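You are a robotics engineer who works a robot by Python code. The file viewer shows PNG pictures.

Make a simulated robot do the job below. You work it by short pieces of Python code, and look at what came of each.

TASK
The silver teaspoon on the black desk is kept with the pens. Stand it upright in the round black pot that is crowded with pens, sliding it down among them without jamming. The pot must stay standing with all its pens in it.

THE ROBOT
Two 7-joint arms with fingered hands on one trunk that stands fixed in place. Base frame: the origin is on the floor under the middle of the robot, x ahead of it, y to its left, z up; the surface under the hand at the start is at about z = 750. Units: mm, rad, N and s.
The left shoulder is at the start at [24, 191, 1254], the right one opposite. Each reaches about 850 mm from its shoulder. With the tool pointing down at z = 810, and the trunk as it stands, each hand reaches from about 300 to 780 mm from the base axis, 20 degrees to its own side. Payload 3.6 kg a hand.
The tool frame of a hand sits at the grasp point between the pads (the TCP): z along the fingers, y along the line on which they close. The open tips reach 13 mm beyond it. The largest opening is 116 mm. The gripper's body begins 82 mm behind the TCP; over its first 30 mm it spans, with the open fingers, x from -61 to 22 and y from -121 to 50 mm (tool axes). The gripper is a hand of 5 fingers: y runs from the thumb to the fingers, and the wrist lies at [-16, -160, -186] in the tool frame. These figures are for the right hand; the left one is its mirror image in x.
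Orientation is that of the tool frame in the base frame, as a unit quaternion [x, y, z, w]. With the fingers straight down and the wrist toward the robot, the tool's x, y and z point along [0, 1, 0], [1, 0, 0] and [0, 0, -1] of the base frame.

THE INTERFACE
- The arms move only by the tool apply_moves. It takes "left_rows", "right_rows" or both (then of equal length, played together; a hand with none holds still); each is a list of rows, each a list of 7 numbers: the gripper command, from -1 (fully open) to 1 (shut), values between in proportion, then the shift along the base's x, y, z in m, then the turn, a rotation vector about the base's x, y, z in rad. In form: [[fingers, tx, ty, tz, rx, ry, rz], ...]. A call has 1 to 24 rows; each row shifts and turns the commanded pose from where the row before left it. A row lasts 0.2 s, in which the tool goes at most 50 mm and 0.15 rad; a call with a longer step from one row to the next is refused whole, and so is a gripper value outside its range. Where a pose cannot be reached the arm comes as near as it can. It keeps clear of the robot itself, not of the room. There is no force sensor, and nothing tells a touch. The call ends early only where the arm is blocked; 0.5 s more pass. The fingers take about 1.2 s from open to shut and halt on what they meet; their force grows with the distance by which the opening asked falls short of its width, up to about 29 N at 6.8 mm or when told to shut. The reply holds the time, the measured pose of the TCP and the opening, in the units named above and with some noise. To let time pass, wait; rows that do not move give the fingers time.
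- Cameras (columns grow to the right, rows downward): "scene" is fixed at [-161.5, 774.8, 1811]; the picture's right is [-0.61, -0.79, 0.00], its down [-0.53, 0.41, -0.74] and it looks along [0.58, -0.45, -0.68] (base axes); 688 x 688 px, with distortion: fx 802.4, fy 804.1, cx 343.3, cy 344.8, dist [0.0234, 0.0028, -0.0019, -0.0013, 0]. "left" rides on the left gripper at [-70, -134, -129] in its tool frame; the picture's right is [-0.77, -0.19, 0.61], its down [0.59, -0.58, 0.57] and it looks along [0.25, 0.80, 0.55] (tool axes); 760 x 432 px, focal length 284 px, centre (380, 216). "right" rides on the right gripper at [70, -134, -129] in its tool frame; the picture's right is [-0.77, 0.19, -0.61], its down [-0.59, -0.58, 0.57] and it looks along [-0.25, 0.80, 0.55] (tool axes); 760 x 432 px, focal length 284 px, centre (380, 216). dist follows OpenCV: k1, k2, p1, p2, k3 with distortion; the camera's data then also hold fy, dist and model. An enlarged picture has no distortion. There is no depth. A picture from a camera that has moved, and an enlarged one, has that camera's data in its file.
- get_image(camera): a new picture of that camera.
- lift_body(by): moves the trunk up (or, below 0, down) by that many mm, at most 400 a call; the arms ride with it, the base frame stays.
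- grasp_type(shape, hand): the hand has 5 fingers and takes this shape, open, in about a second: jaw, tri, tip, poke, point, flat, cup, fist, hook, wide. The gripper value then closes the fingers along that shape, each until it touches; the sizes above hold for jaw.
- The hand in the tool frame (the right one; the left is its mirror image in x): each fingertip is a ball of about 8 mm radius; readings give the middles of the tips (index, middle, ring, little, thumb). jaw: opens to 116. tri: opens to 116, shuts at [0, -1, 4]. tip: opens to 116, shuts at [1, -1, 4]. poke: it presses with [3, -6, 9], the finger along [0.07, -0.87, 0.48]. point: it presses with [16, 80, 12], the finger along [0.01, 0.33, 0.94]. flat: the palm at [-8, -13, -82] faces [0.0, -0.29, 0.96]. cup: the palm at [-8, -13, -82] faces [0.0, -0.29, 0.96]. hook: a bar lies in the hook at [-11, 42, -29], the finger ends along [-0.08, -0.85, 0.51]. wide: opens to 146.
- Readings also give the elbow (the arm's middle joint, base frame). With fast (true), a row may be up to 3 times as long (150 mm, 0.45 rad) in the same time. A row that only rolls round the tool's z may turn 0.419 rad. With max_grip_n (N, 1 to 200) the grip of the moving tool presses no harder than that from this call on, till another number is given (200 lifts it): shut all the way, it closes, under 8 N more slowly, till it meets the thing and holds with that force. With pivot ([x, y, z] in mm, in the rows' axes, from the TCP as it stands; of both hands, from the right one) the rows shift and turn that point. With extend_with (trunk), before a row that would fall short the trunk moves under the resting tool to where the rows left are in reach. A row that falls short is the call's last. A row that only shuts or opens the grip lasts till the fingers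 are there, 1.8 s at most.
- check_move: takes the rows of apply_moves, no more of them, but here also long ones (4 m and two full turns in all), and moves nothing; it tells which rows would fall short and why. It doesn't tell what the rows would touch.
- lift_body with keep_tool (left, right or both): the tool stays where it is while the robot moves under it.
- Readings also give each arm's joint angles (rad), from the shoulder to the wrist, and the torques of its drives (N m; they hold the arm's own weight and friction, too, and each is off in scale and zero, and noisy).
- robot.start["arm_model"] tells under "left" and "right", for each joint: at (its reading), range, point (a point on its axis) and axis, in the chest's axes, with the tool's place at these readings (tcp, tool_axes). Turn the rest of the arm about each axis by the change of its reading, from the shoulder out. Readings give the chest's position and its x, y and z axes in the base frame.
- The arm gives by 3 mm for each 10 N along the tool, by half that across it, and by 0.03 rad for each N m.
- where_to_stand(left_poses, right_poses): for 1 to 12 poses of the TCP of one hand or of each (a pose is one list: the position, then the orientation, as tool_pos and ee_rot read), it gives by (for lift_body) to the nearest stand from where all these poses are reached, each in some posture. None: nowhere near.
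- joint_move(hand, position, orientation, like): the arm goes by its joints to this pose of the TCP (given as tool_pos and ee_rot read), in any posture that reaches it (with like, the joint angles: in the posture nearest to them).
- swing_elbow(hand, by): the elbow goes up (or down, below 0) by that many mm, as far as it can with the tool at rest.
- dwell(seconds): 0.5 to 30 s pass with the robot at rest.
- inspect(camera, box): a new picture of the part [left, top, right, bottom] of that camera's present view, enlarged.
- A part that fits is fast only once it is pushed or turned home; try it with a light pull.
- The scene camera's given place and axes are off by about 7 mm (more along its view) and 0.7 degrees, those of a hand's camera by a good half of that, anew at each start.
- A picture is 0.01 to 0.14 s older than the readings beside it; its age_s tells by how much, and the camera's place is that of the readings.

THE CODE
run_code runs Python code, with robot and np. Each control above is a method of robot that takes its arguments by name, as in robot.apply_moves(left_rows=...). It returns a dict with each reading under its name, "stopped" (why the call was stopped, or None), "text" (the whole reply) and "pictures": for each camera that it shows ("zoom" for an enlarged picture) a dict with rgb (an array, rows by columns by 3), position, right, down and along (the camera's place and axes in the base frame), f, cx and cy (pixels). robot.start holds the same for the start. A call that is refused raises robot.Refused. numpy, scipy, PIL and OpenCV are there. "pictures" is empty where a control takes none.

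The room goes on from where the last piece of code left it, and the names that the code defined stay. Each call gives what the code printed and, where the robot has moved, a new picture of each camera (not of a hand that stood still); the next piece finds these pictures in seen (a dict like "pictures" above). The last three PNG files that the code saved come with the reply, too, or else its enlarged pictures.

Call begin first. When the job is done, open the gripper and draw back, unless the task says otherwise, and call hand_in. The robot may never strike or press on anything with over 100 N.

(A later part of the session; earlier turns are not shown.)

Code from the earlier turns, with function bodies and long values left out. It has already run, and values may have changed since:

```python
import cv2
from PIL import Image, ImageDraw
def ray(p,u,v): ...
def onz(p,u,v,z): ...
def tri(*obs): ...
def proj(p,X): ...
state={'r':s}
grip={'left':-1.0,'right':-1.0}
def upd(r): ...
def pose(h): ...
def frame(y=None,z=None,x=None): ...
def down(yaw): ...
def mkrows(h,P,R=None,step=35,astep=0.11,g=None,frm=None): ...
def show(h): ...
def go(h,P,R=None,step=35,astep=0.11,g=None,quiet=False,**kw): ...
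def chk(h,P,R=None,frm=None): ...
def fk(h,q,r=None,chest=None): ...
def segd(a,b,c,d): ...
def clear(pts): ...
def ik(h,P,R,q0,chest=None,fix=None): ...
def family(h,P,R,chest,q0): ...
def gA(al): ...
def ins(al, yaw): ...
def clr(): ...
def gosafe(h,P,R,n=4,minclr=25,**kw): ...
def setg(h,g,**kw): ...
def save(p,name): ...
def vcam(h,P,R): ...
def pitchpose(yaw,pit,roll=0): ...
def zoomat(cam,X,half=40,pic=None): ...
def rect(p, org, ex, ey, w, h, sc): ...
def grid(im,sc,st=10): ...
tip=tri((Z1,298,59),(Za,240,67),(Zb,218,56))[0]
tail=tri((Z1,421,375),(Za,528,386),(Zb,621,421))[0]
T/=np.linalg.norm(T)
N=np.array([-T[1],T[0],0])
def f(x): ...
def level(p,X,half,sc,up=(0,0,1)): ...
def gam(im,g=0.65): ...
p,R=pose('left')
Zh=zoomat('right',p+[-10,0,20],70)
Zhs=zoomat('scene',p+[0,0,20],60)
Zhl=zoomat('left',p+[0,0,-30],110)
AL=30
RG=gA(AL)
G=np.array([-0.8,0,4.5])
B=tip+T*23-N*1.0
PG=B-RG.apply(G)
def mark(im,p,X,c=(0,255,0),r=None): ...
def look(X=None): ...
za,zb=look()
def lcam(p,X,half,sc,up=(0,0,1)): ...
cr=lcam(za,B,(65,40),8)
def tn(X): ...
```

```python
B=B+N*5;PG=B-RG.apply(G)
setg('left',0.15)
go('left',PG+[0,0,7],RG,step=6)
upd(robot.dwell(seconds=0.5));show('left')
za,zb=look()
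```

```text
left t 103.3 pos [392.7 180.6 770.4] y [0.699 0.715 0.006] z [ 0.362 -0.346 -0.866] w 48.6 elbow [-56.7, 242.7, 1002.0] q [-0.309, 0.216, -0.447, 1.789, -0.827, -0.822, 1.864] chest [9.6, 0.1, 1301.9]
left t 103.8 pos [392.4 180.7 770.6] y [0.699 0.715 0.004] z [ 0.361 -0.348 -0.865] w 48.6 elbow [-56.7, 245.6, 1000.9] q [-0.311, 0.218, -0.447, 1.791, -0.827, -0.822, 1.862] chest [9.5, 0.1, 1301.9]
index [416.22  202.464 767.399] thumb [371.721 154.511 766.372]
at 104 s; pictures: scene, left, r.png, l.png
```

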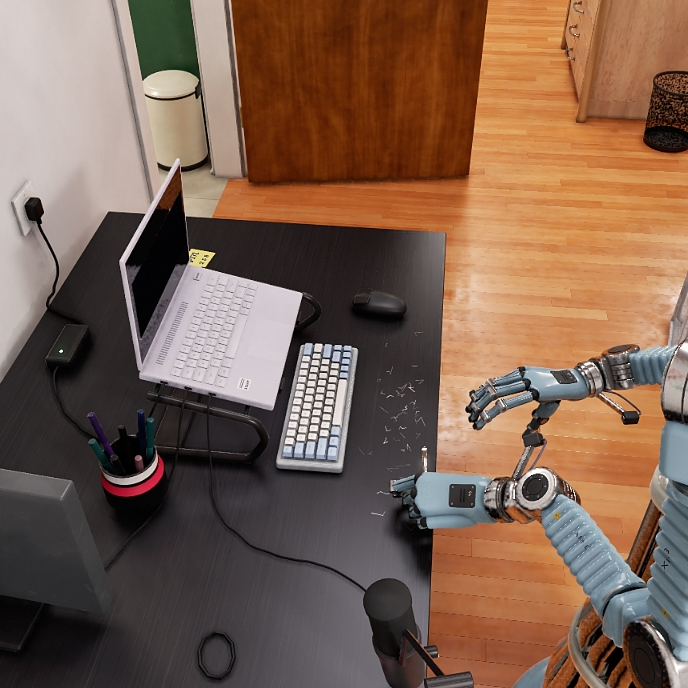

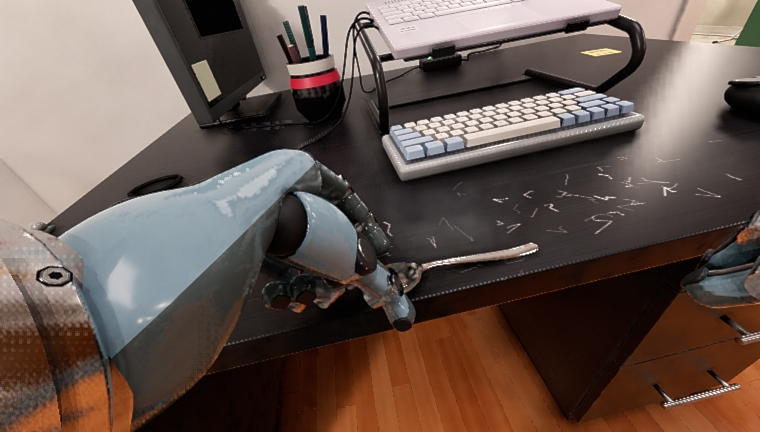

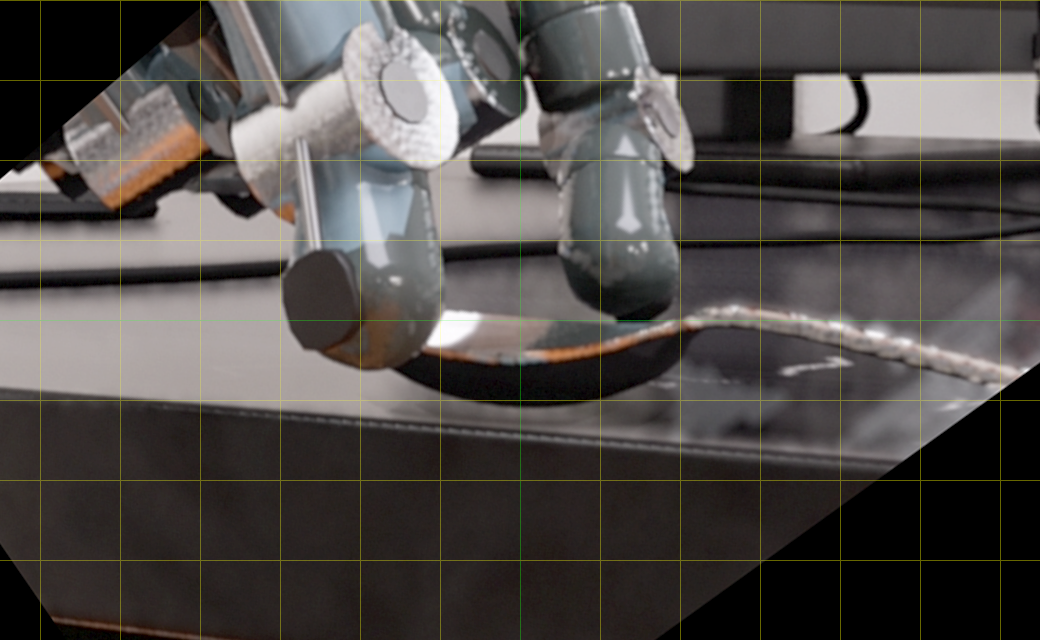

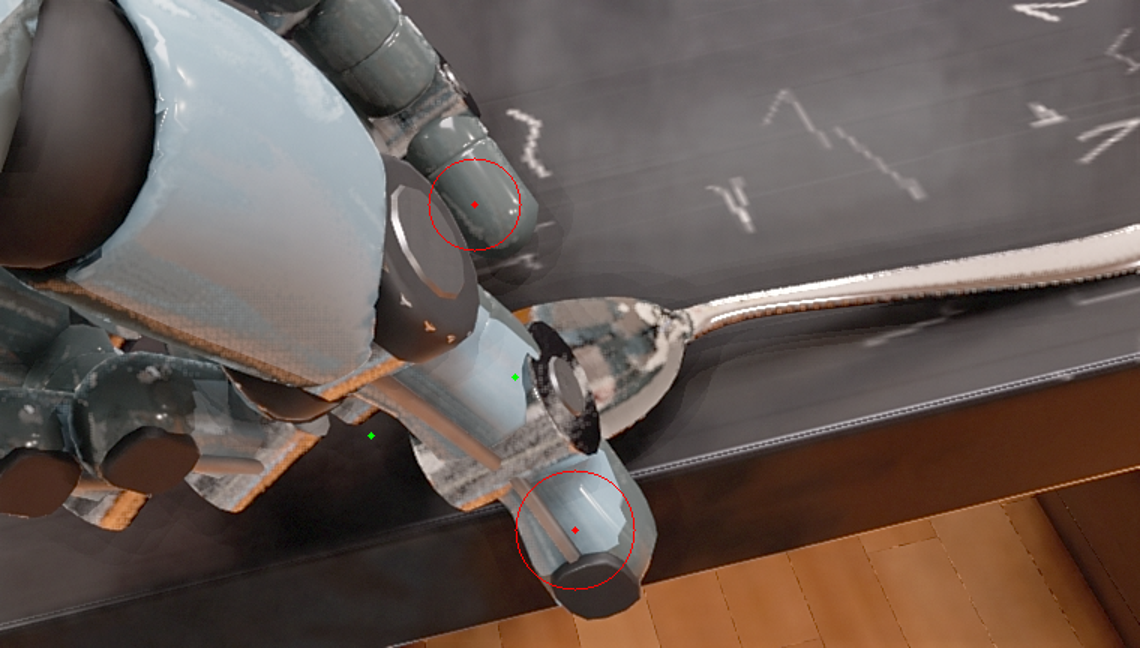

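```python
B=B+T*4;PG=B-RG.apply(G)
go('left',PG+[0,0,0],RG,step=4)
upd(robot.dwell(seconds=0.5));show('left');print(PG,state['r']['left_joint torques'])
setg('left',0.33)
show('left')
za,zb=look()
```

```text
left t 104.4 pos [393.9 178.7 763.9] y [ 0.699  0.715 -0.004] z [ 0.357 -0.354 -0.865] w 48.6 elbow [-50.0, 242.3, 1002.7] q [-0.3, 0.208, -0.445, 1.761, -0.831, -0.81, 1.874] chest [9.6, 0.2, 1302.0]
left t 104.9 pos [393.6 178.5 763.8] y [ 0.699  0.715 -0.002] z [ 0.359 -0.353 -0.864] w 48.3 elbow [-53.4, 246.3, 1001.8] q [-0.3, 0.208, -0.445, 1.761, -0.833, -0.81, 1.874] chest [9.5, 0.1, 1301.9]
[393.773 178.778 763.497] [1.19, -0.08, 0.32, 8.51, -1.09, 0.3, -0.05]
left t 105.8 pos [391.9 177.7 762.8] y [ 0.699  0.715 -0.004] z [ 0.357 -0.354 -0.865] w 25.6 elbow [-51.5, 239.9, 1000.0] q [-0.3, 0.208, -0.445, 1.759, -0.831, -0.81, 1.874] chest [9.6, 0.1, 1301.9]
index [407.717 189.347 759.469] thumb [378.7   160.377 759.471]
at 106 s; pictures: scene, left, r.png, l.png
```

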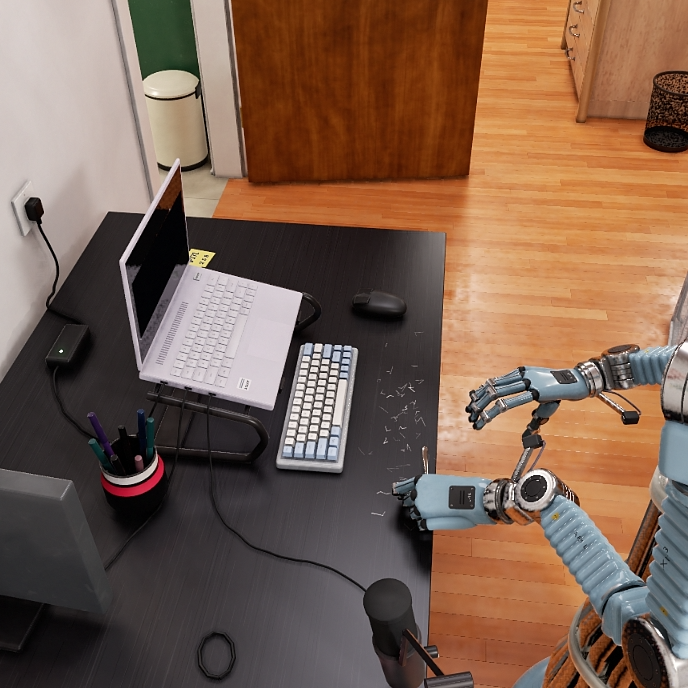

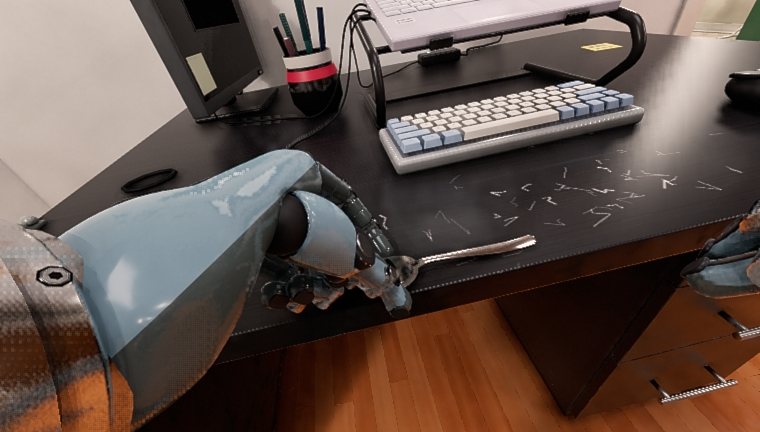

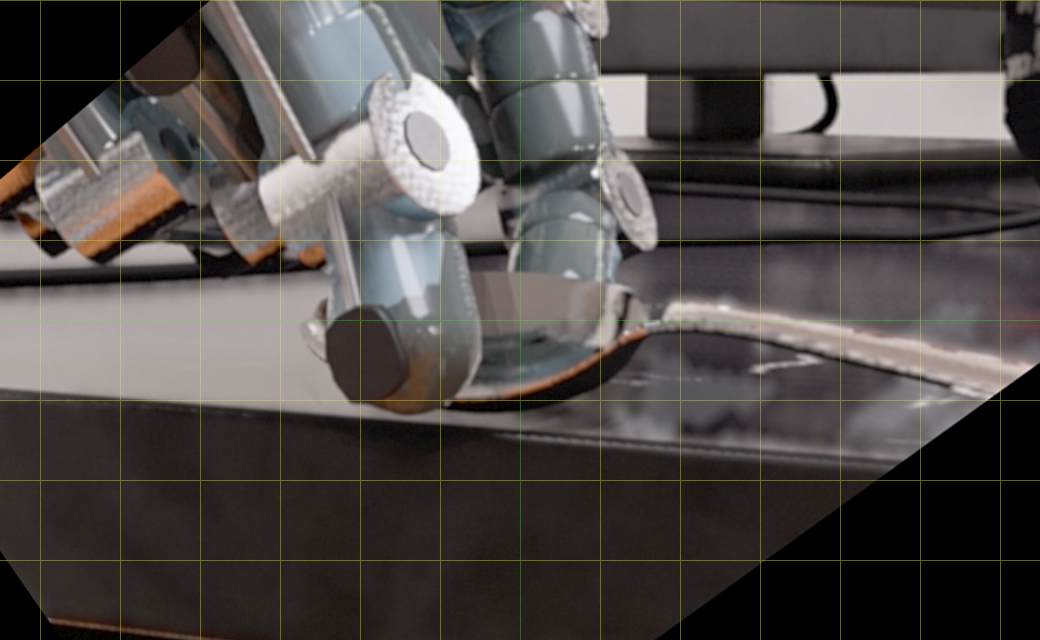

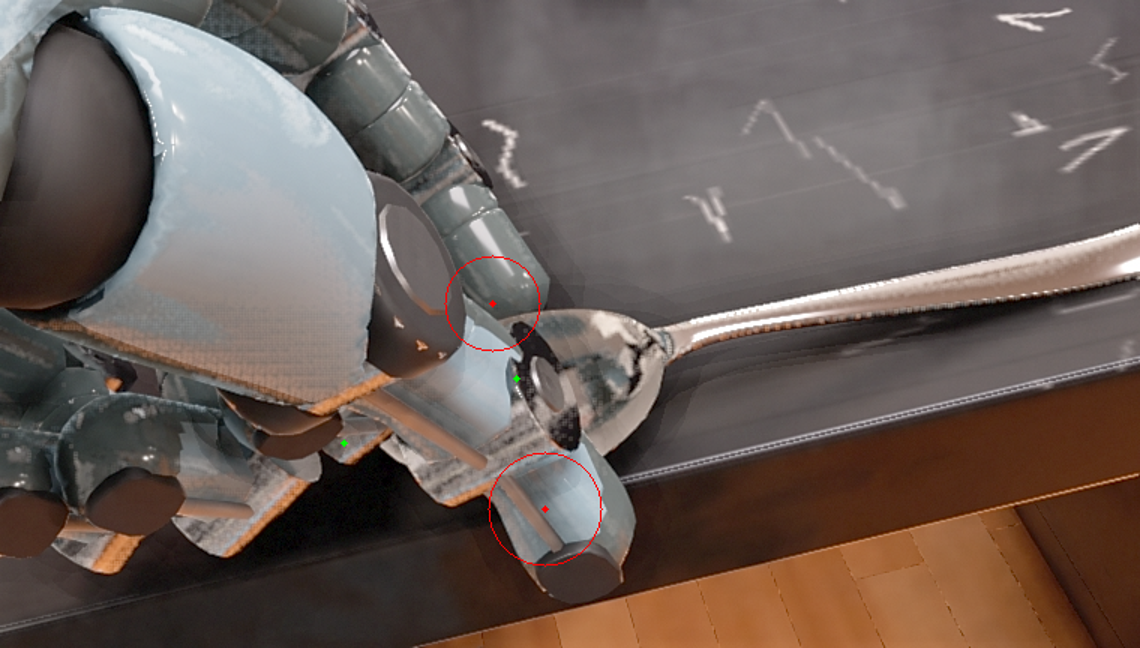

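```python
r=upd(robot.dwell(seconds=0.5));print(r['text'])
zs=zoomat('scene',B+[0,0,10],57)
```

```text
t: 106.5
left_tool_pos: [391.5, 178.3, 763.4]
left_ee_rot: [0.364, 0.894, -0.1, 0.24]
left_width: 39.5
left_shape: tip
left_fingertips: [[0.0, 26.7, 4.2], [10.0, -19.9, -40.2], [26.3, -26.6, -51.7], [37.3, -28.5, -60.3], [-0.6, -28.5, 4.0]]
left_joint angles: [-0.3, 0.208, -0.445, 1.761, -0.833, -0.81, 1.874]
left_joint torques: [1.4, 1.26, 0.49, 8.57, -1.27, 0.21, -0.03]
left_elbow: [-53.6, 243.8, 1000.8]
right_tool_pos: [419.2, -27.2, 767.1]
right_ee_rot: [0.165, 0.939, 0.296, 0.055]
right_width: 115.9
right_shape: jaw
right_fingertips: [[8.7, 66.0, 5.3], [-10.3, 65.6, 4.7], [-27.9, 66.5, 0.2], [-43.9, 65.7, -19.3], [-0.4, -66.9, 3.9]]
right_joint angles: [0.258, 0.332, -0.421, 0.836, -0.89, 1.089, 0.941]
right_joint torques: [10.84, 2.71, 3.77, 4.91, 1.11, 0.75, 0.0]
right_elbow: [132.4, -278.2, 1017.4]
trunk travel left (down, up): [-493.0, 269.0]
chest position: [9.4, 0.0, 1301.9]
chest axes: [[0.9995, -0.0001, -0.0325], [0.0001, 1.0, 0.0001], [0.0325, -0.0001, 0.9995]]
at 106 s; pictures: scene, 160_zoom.png
```

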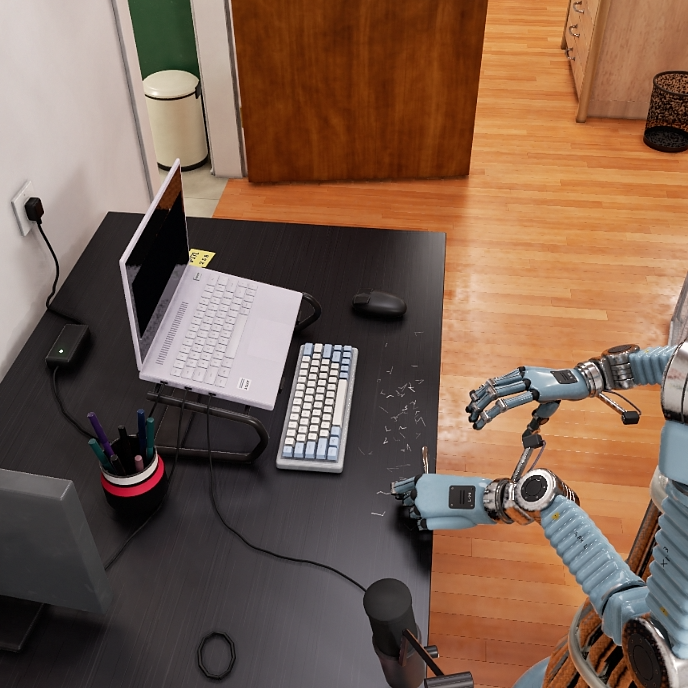

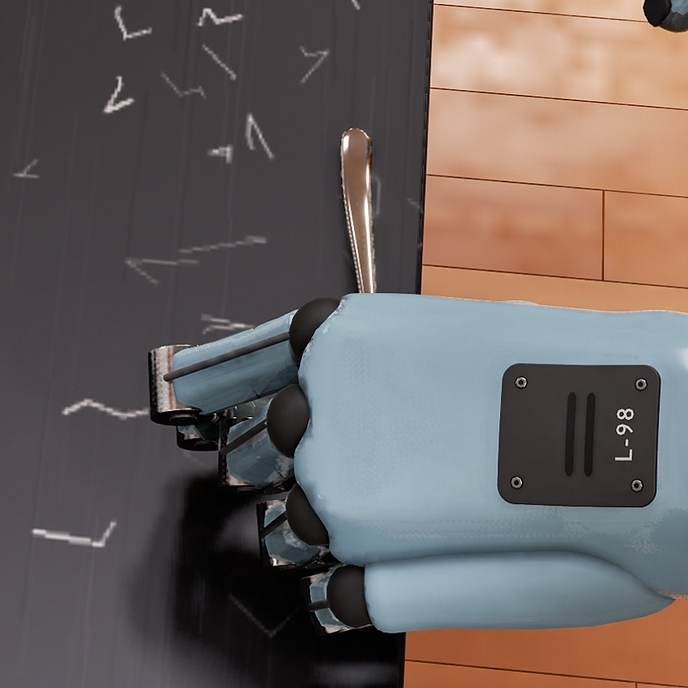

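```python
za,zb=look()
```

```text
index [411.669 195.9   759.659] thumb [373.368 156.151 760.359]
at 106 s; pictures: r.png, l.png
```

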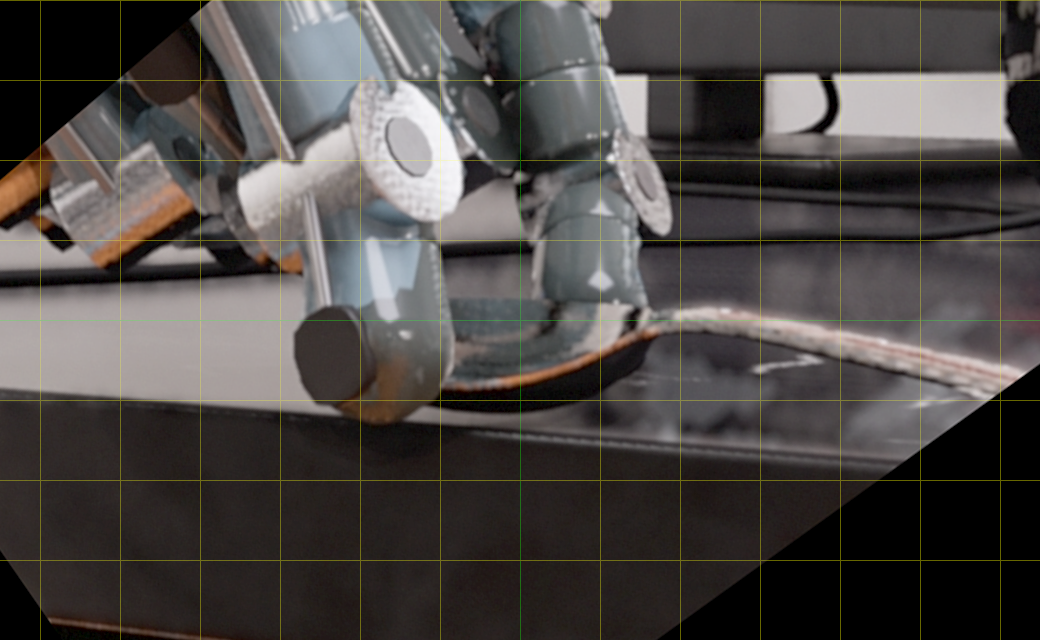

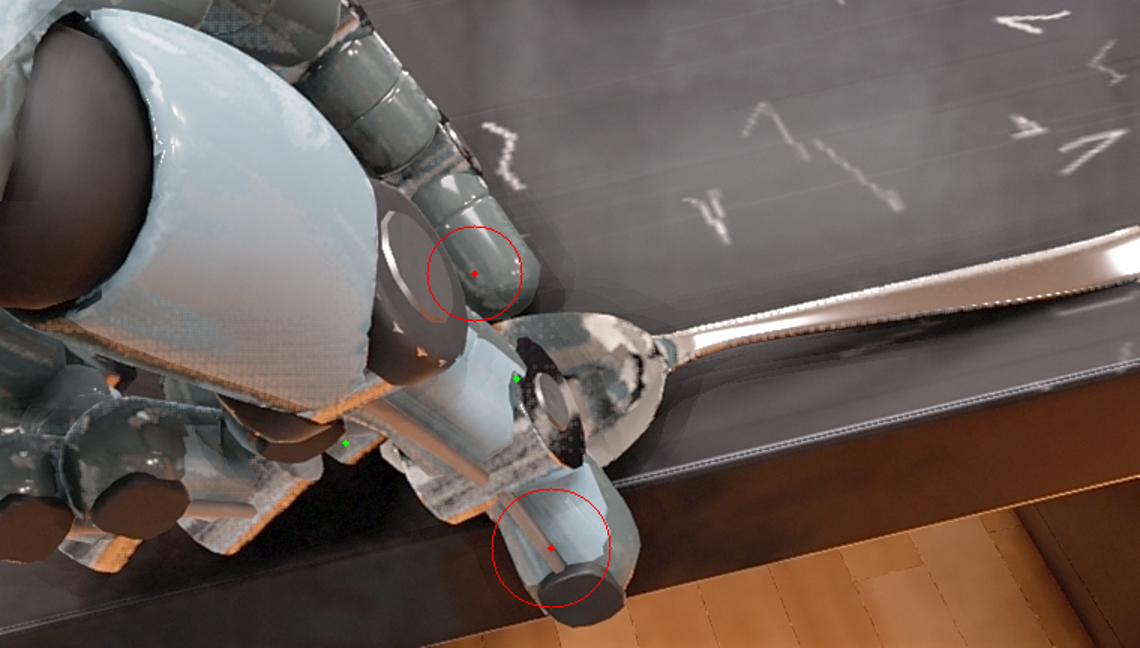

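```python
r=upd(robot.dwell(seconds=3));show('left')
za,zb=look()
zc=zoomat('left',B,40);Image.fromarray(gam(zc['rgb'])).save('l2.png')
```

```text
left t 109.5 pos [391.7 178.6 763.5] y [ 0.699  0.715 -0.002] z [ 0.359 -0.353 -0.864] w 39.1 elbow [-53.6, 240.6, 1000.6] q [-0.3, 0.208, -0.445, 1.761, -0.833, -0.81, 1.874] chest [9.5, 0.1, 1301.9]
index [412.79  196.711 759.085] thumb [373.591 156.442 760.39 ]
at 109 s; pictures: scene, r.png, l.png, l2.png
```

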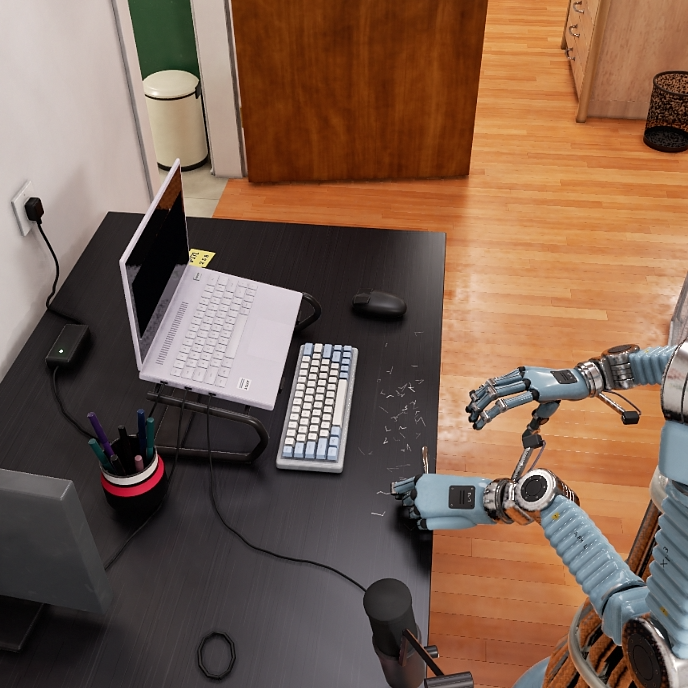

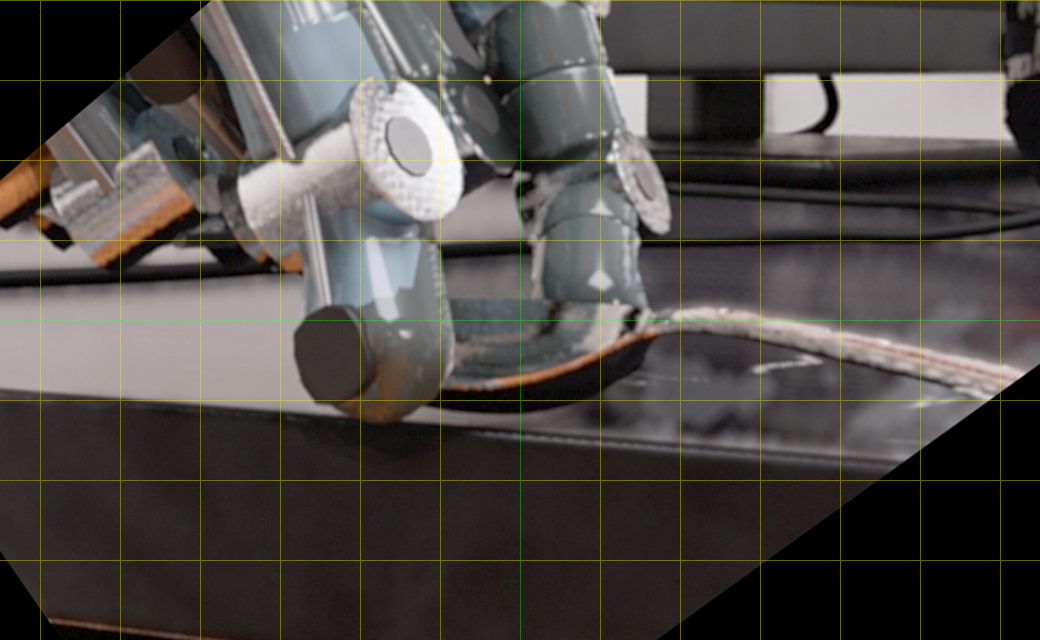

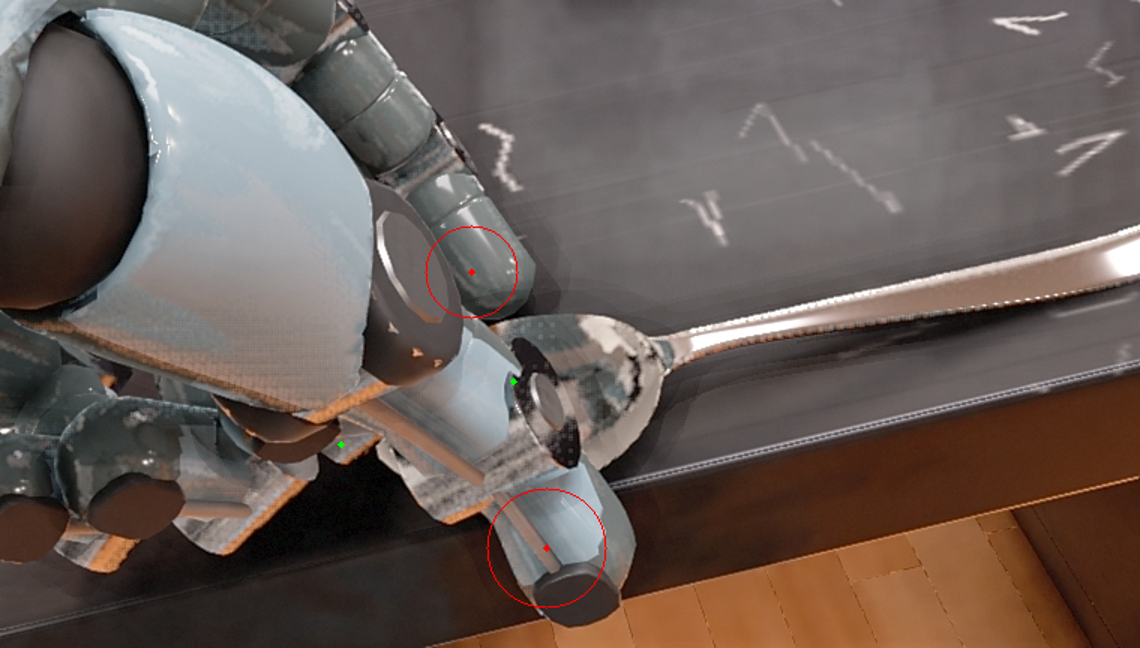

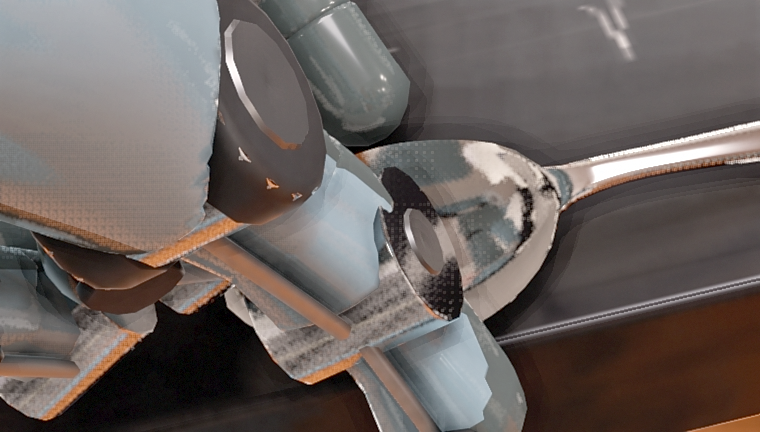

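```python
p,R=pose('left')
farrim=np.array([412.3,196.3,0])-N*13.1;farrim[2]=762.3
go('left',p+[0,0,16],RG,step=6)
def ftip(i):
    p,R=pose('left');return p+R.apply(state['r']['left_fingertips'][i])
p,R=pose('left');d=farrim+N*1.5-ftip(0);d[2]=0;print(d)
go('left',p+d,RG,step=5);upd(robot.dwell(seconds=0.5))
p,R=pose('left')
go('left',p+[0,0,771-ftip(0)[2]],RG,step=2);upd(robot.dwell(seconds=0.5))
za,zb=look()
```

```text
left t 110.3 pos [392.6 179.8 778.4] y [ 0.697  0.717 -0.005] z [ 0.357 -0.353 -0.865] w 39.3 elbow [-54.2, 243.7, 1002.1] q [-0.311, 0.216, -0.445, 1.824, -0.792, -0.846, 1.824] chest [9.5, 0.2, 1301.9]
[-9.447 -9.943  0.   ]
left t 111.3 pos [383.5 167.7 778.6] y [0.697 0.717 0.005] z [ 0.362 -0.345 -0.866] w 39.3 elbow [-61.2, 246.7, 1002.7] q [-0.321, 0.227, -0.497, 1.834, -0.846, -0.88, 1.876] chest [9.6, 0.1, 1301.4]
left t 112.4 pos [383.5 167.9 776.9] y [0.699 0.715 0.006] z [ 0.362 -0.346 -0.866] w 39.3 elbow [-60.8, 244.8, 1002.2] q [-0.319, 0.225, -0.496, 1.826, -0.848, -0.873, 1.881] chest [9.6, 0.1, 1301.4]
index [404.454 186.08  772.698] thumb [365.334 145.726 773.752]
at 113 s; pictures: scene, left, r.png, l.png
```

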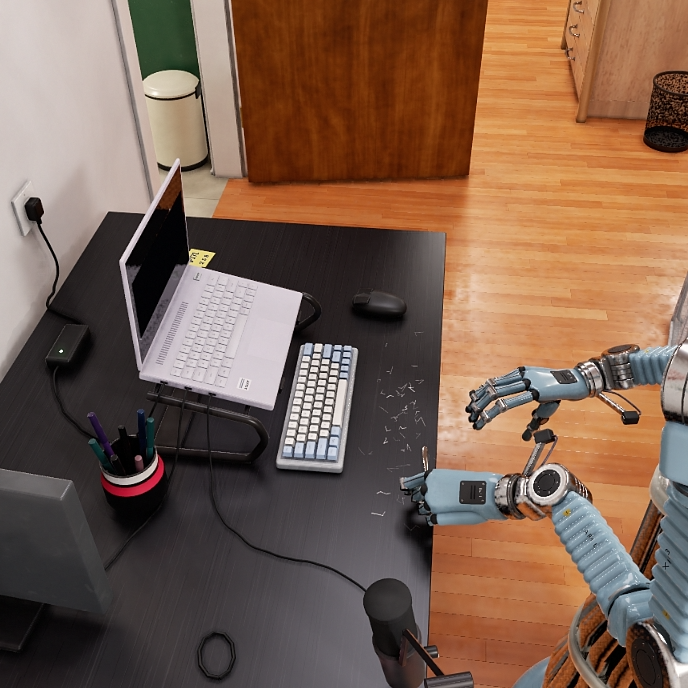

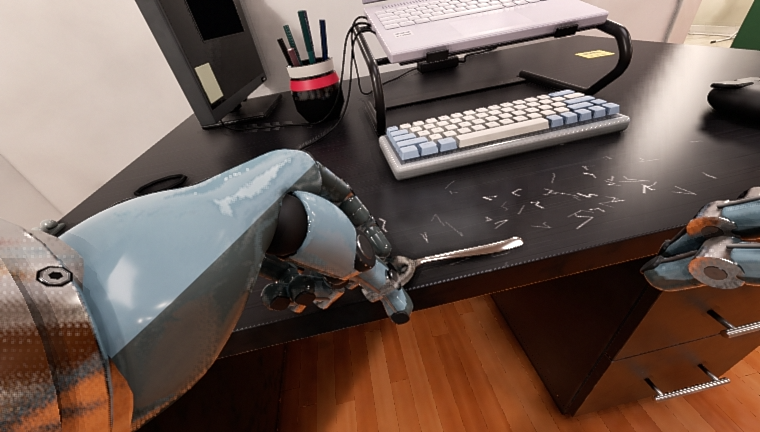

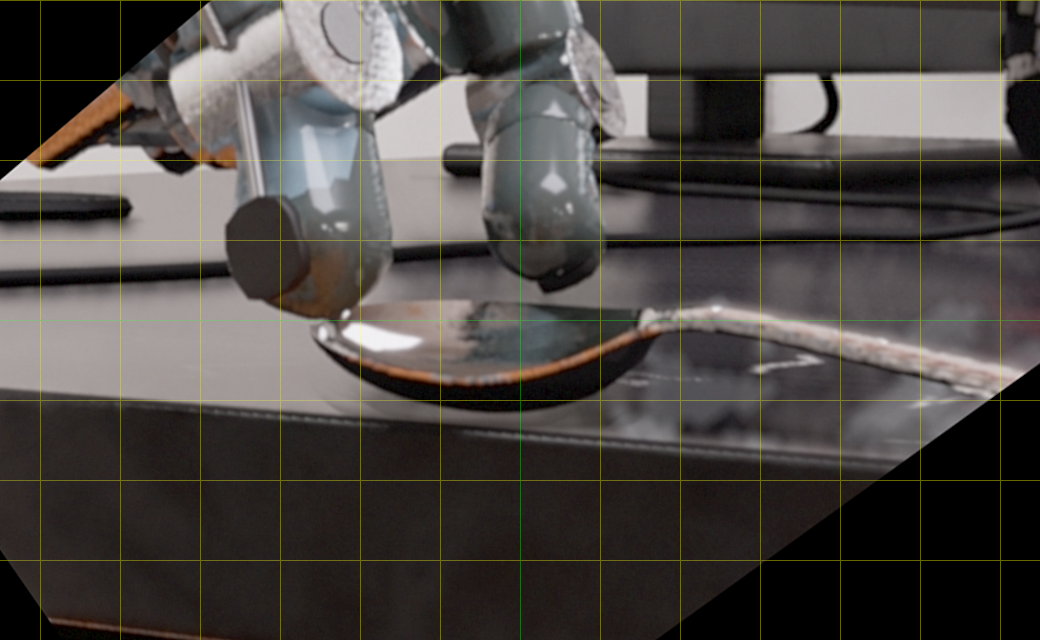

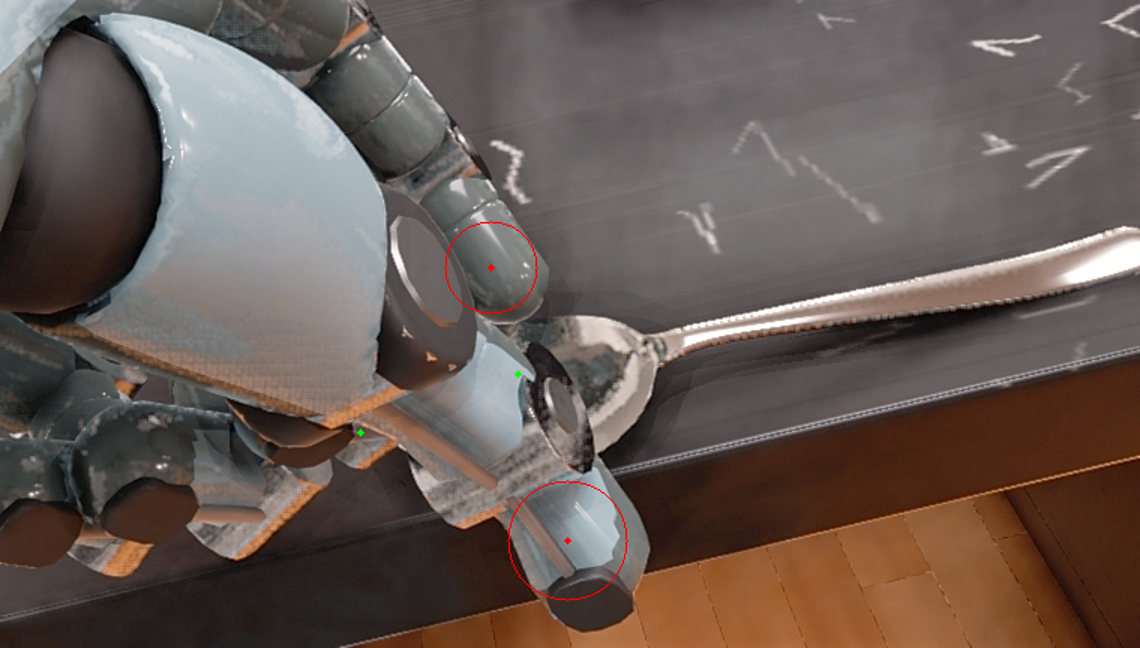

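```python
def rel(d,n=1,rv=(0,0,0),h='left',wait=1,**kw):
    rows=[[float(grip[h])]+list(map(float,np.array(d)/1000/n))+list(map(float,np.array(rv)/n))]*n+[[float(grip[h]),0,0,0,0,0,0]]*wait
    r=upd(robot.apply_moves(**{h+'_rows':rows},**kw))
    if r['stopped']: print('STOPPED',r['stopped'])
    show(h);return r
rel([0,0,-5],n=6,wait=2)
za,zb=look()
```

```text
left t 114.6 pos [383.4 168.2 772.5] y [0.697 0.717 0.003] z [ 0.36  -0.346 -0.866] w 39.3 elbow [-58.3, 244.0, 1004.2] q [-0.316, 0.22, -0.494, 1.803, -0.86, -0.86, 1.895] chest [9.6, 0.1, 1301.4]
index [404.454 186.38  768.198] thumb [365.334 146.026 769.252]
at 115 s; pictures: scene, left, r.png, l.png
```

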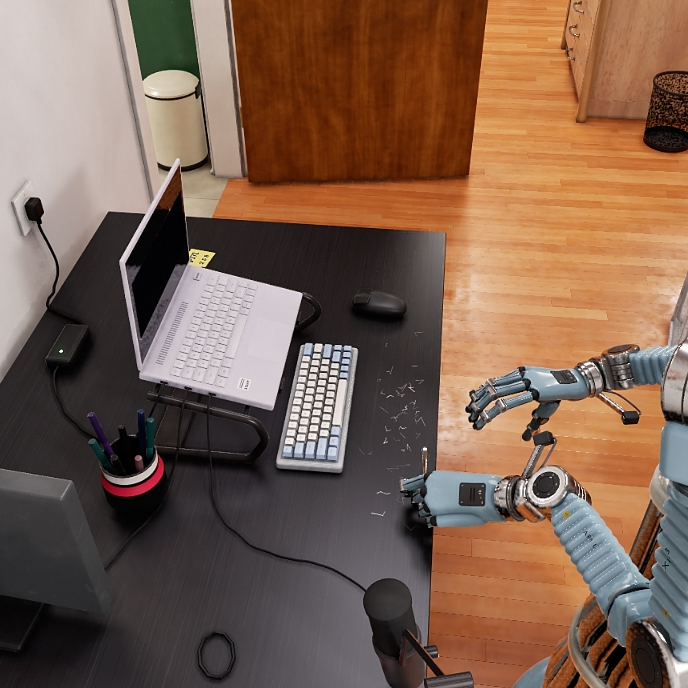

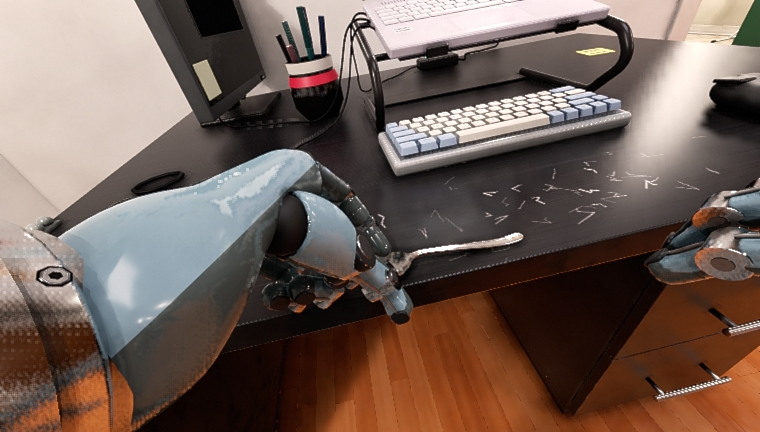

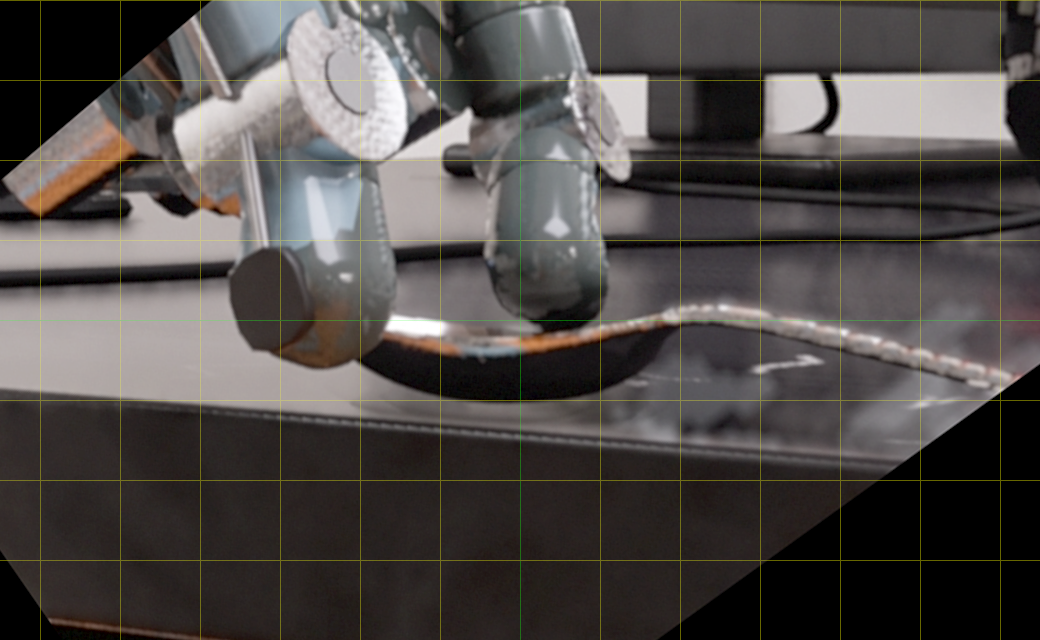

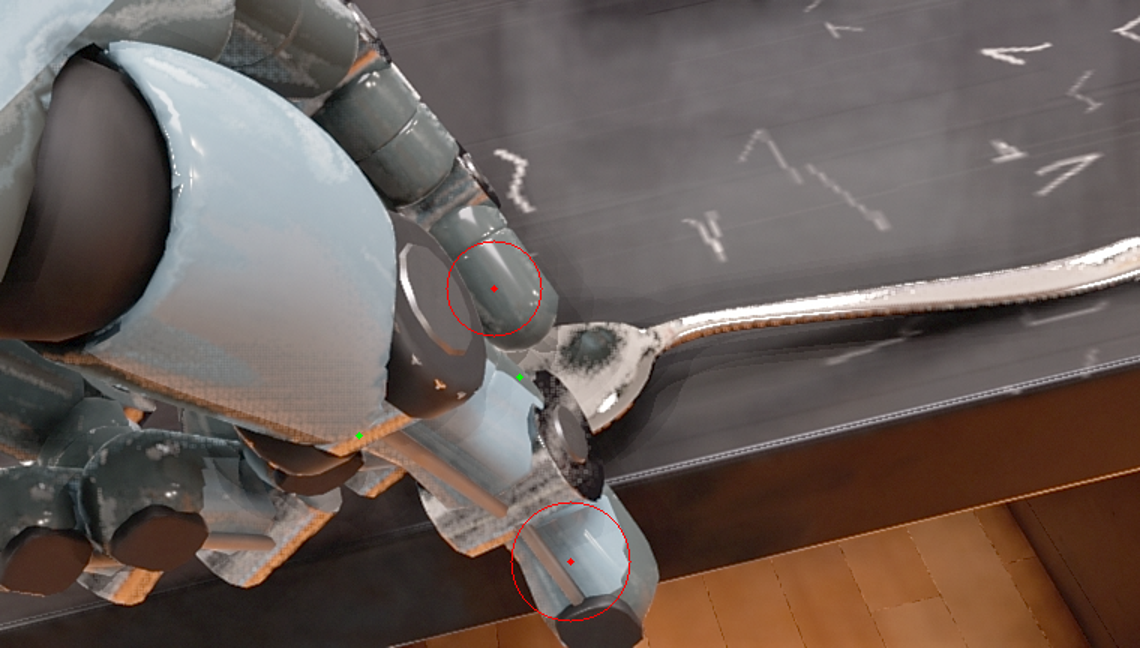

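```python
rel([0,0,14],n=5,wait=1)
setg('left',0.15);upd(robot.dwell(seconds=1))
go('left',PG+[0,0,20],RG,step=6);upd(robot.dwell(seconds=1));show('left')
za,zb=look()
```

```text
left t 115.9 pos [382.5 168.2 785.3] y [0.697 0.717 0.003] z [ 0.36  -0.346 -0.866] w 39.3 elbow [-59.2, 245.6, 1002.3] q [-0.326, 0.225, -0.494, 1.859, -0.831, -0.888, 1.852] chest [9.6, 0.1, 1301.4]
left t 118.7 pos [394.4 179.  781.3] y [0.697 0.717 0.003] z [ 0.36  -0.346 -0.866] w 47.0 elbow [-51.6, 252.6, 1002.4] q [-0.297, 0.239, -0.469, 1.833, -0.794, -0.874, 1.845] chest [9.7, 0.2, 1301.4]
left t 119.7 pos [394.2 179.2 781.3] y [0.697 0.717 0.003] z [ 0.36  -0.346 -0.866] w 47.0 elbow [-51.6, 252.6, 1002.4] q [-0.297, 0.239, -0.469, 1.833, -0.796, -0.874, 1.845] chest [9.6, 0.2, 1301.4]
index [418.204 199.81  777.482] thumb [374.546 155.227 776.842]
at 120 s; pictures: scene, left, r.png, l.png
```

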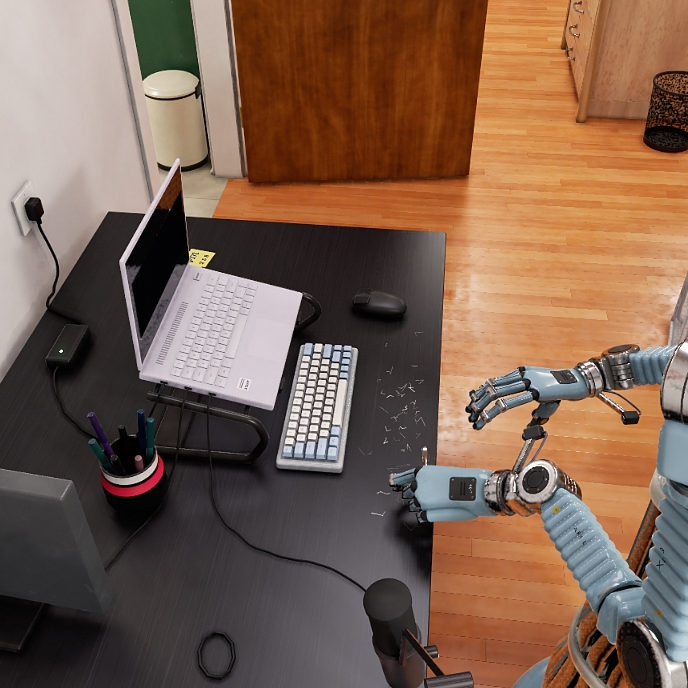

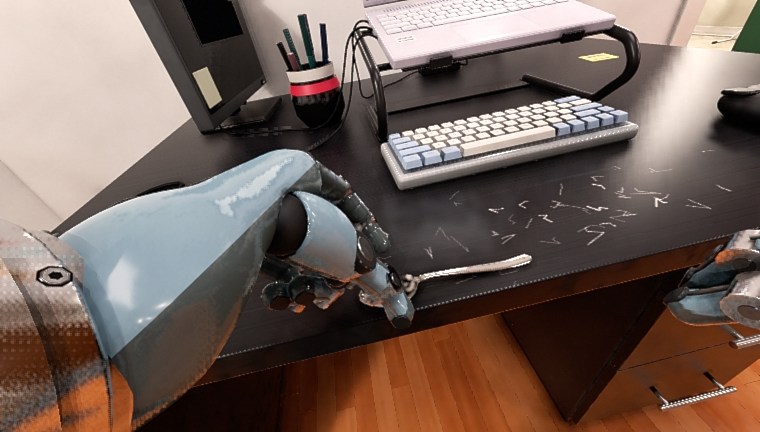

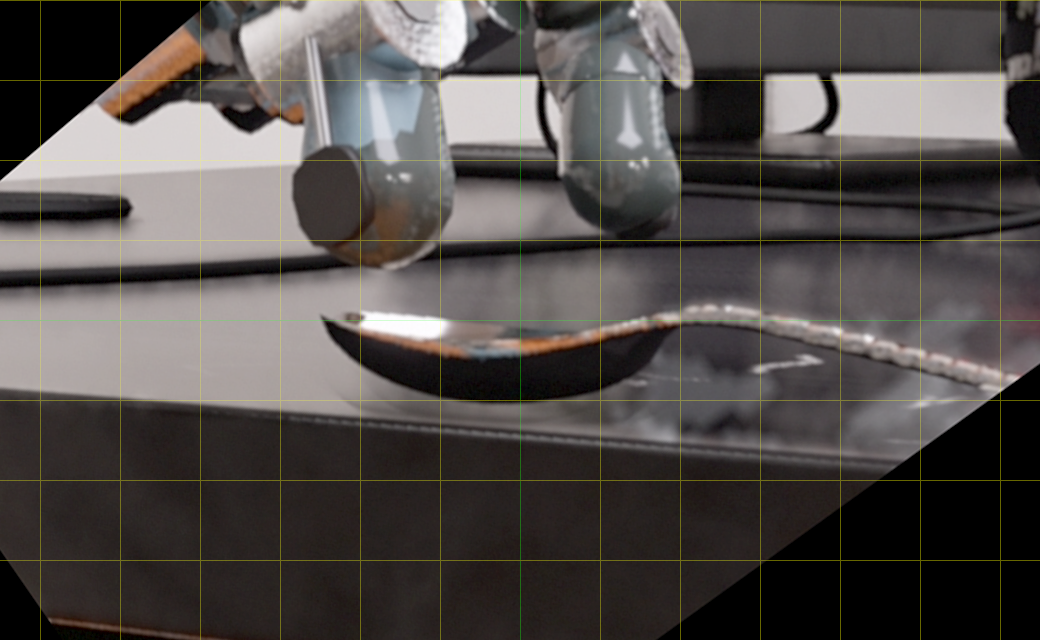

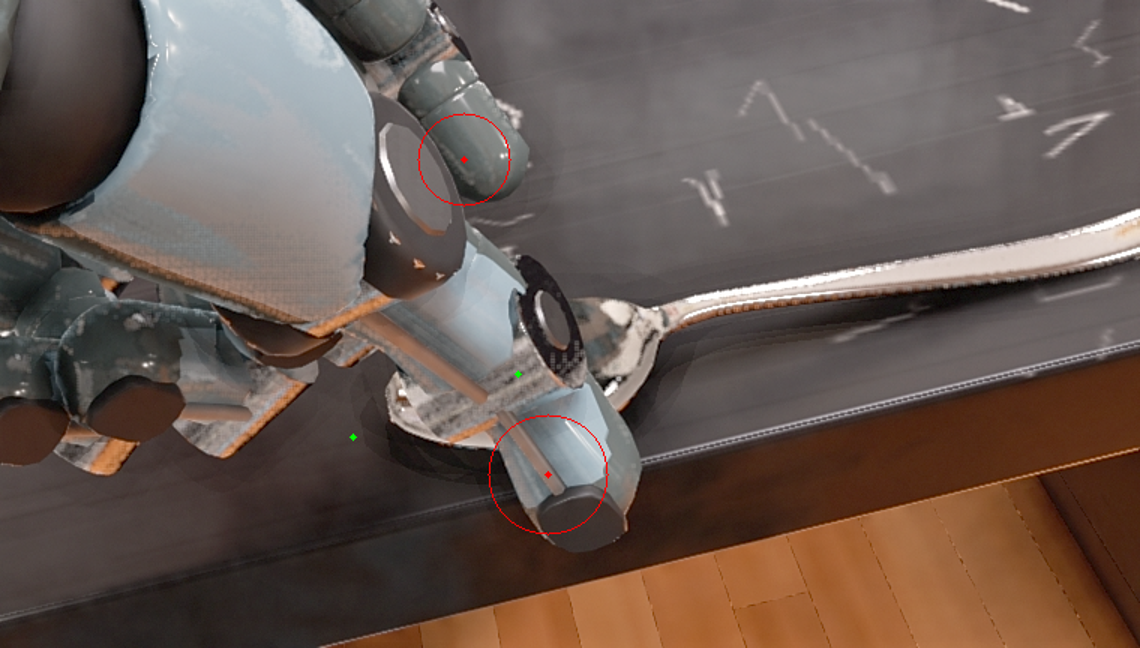

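```python
rel([0,0,-17.5],n=7,wait=3)
za,zb=look()
import shutil;shutil.copy('r.png','r_before.png')
```

```text
left t 121.8 pos [395.6 179.2 765.4] y [0.697 0.717 0.003] z [ 0.36  -0.346 -0.866] w 47.0 elbow [-51.1, 248.6, 1001.3] q [-0.288, 0.223, -0.463, 1.763, -0.836, -0.829, 1.89] chest [9.6, 0.1, 1301.4]
index [419.604 199.81  761.582] thumb [375.946 155.227 760.942]
at 122 s; pictures: scene, left, r.png, l.png, r_before.png
```

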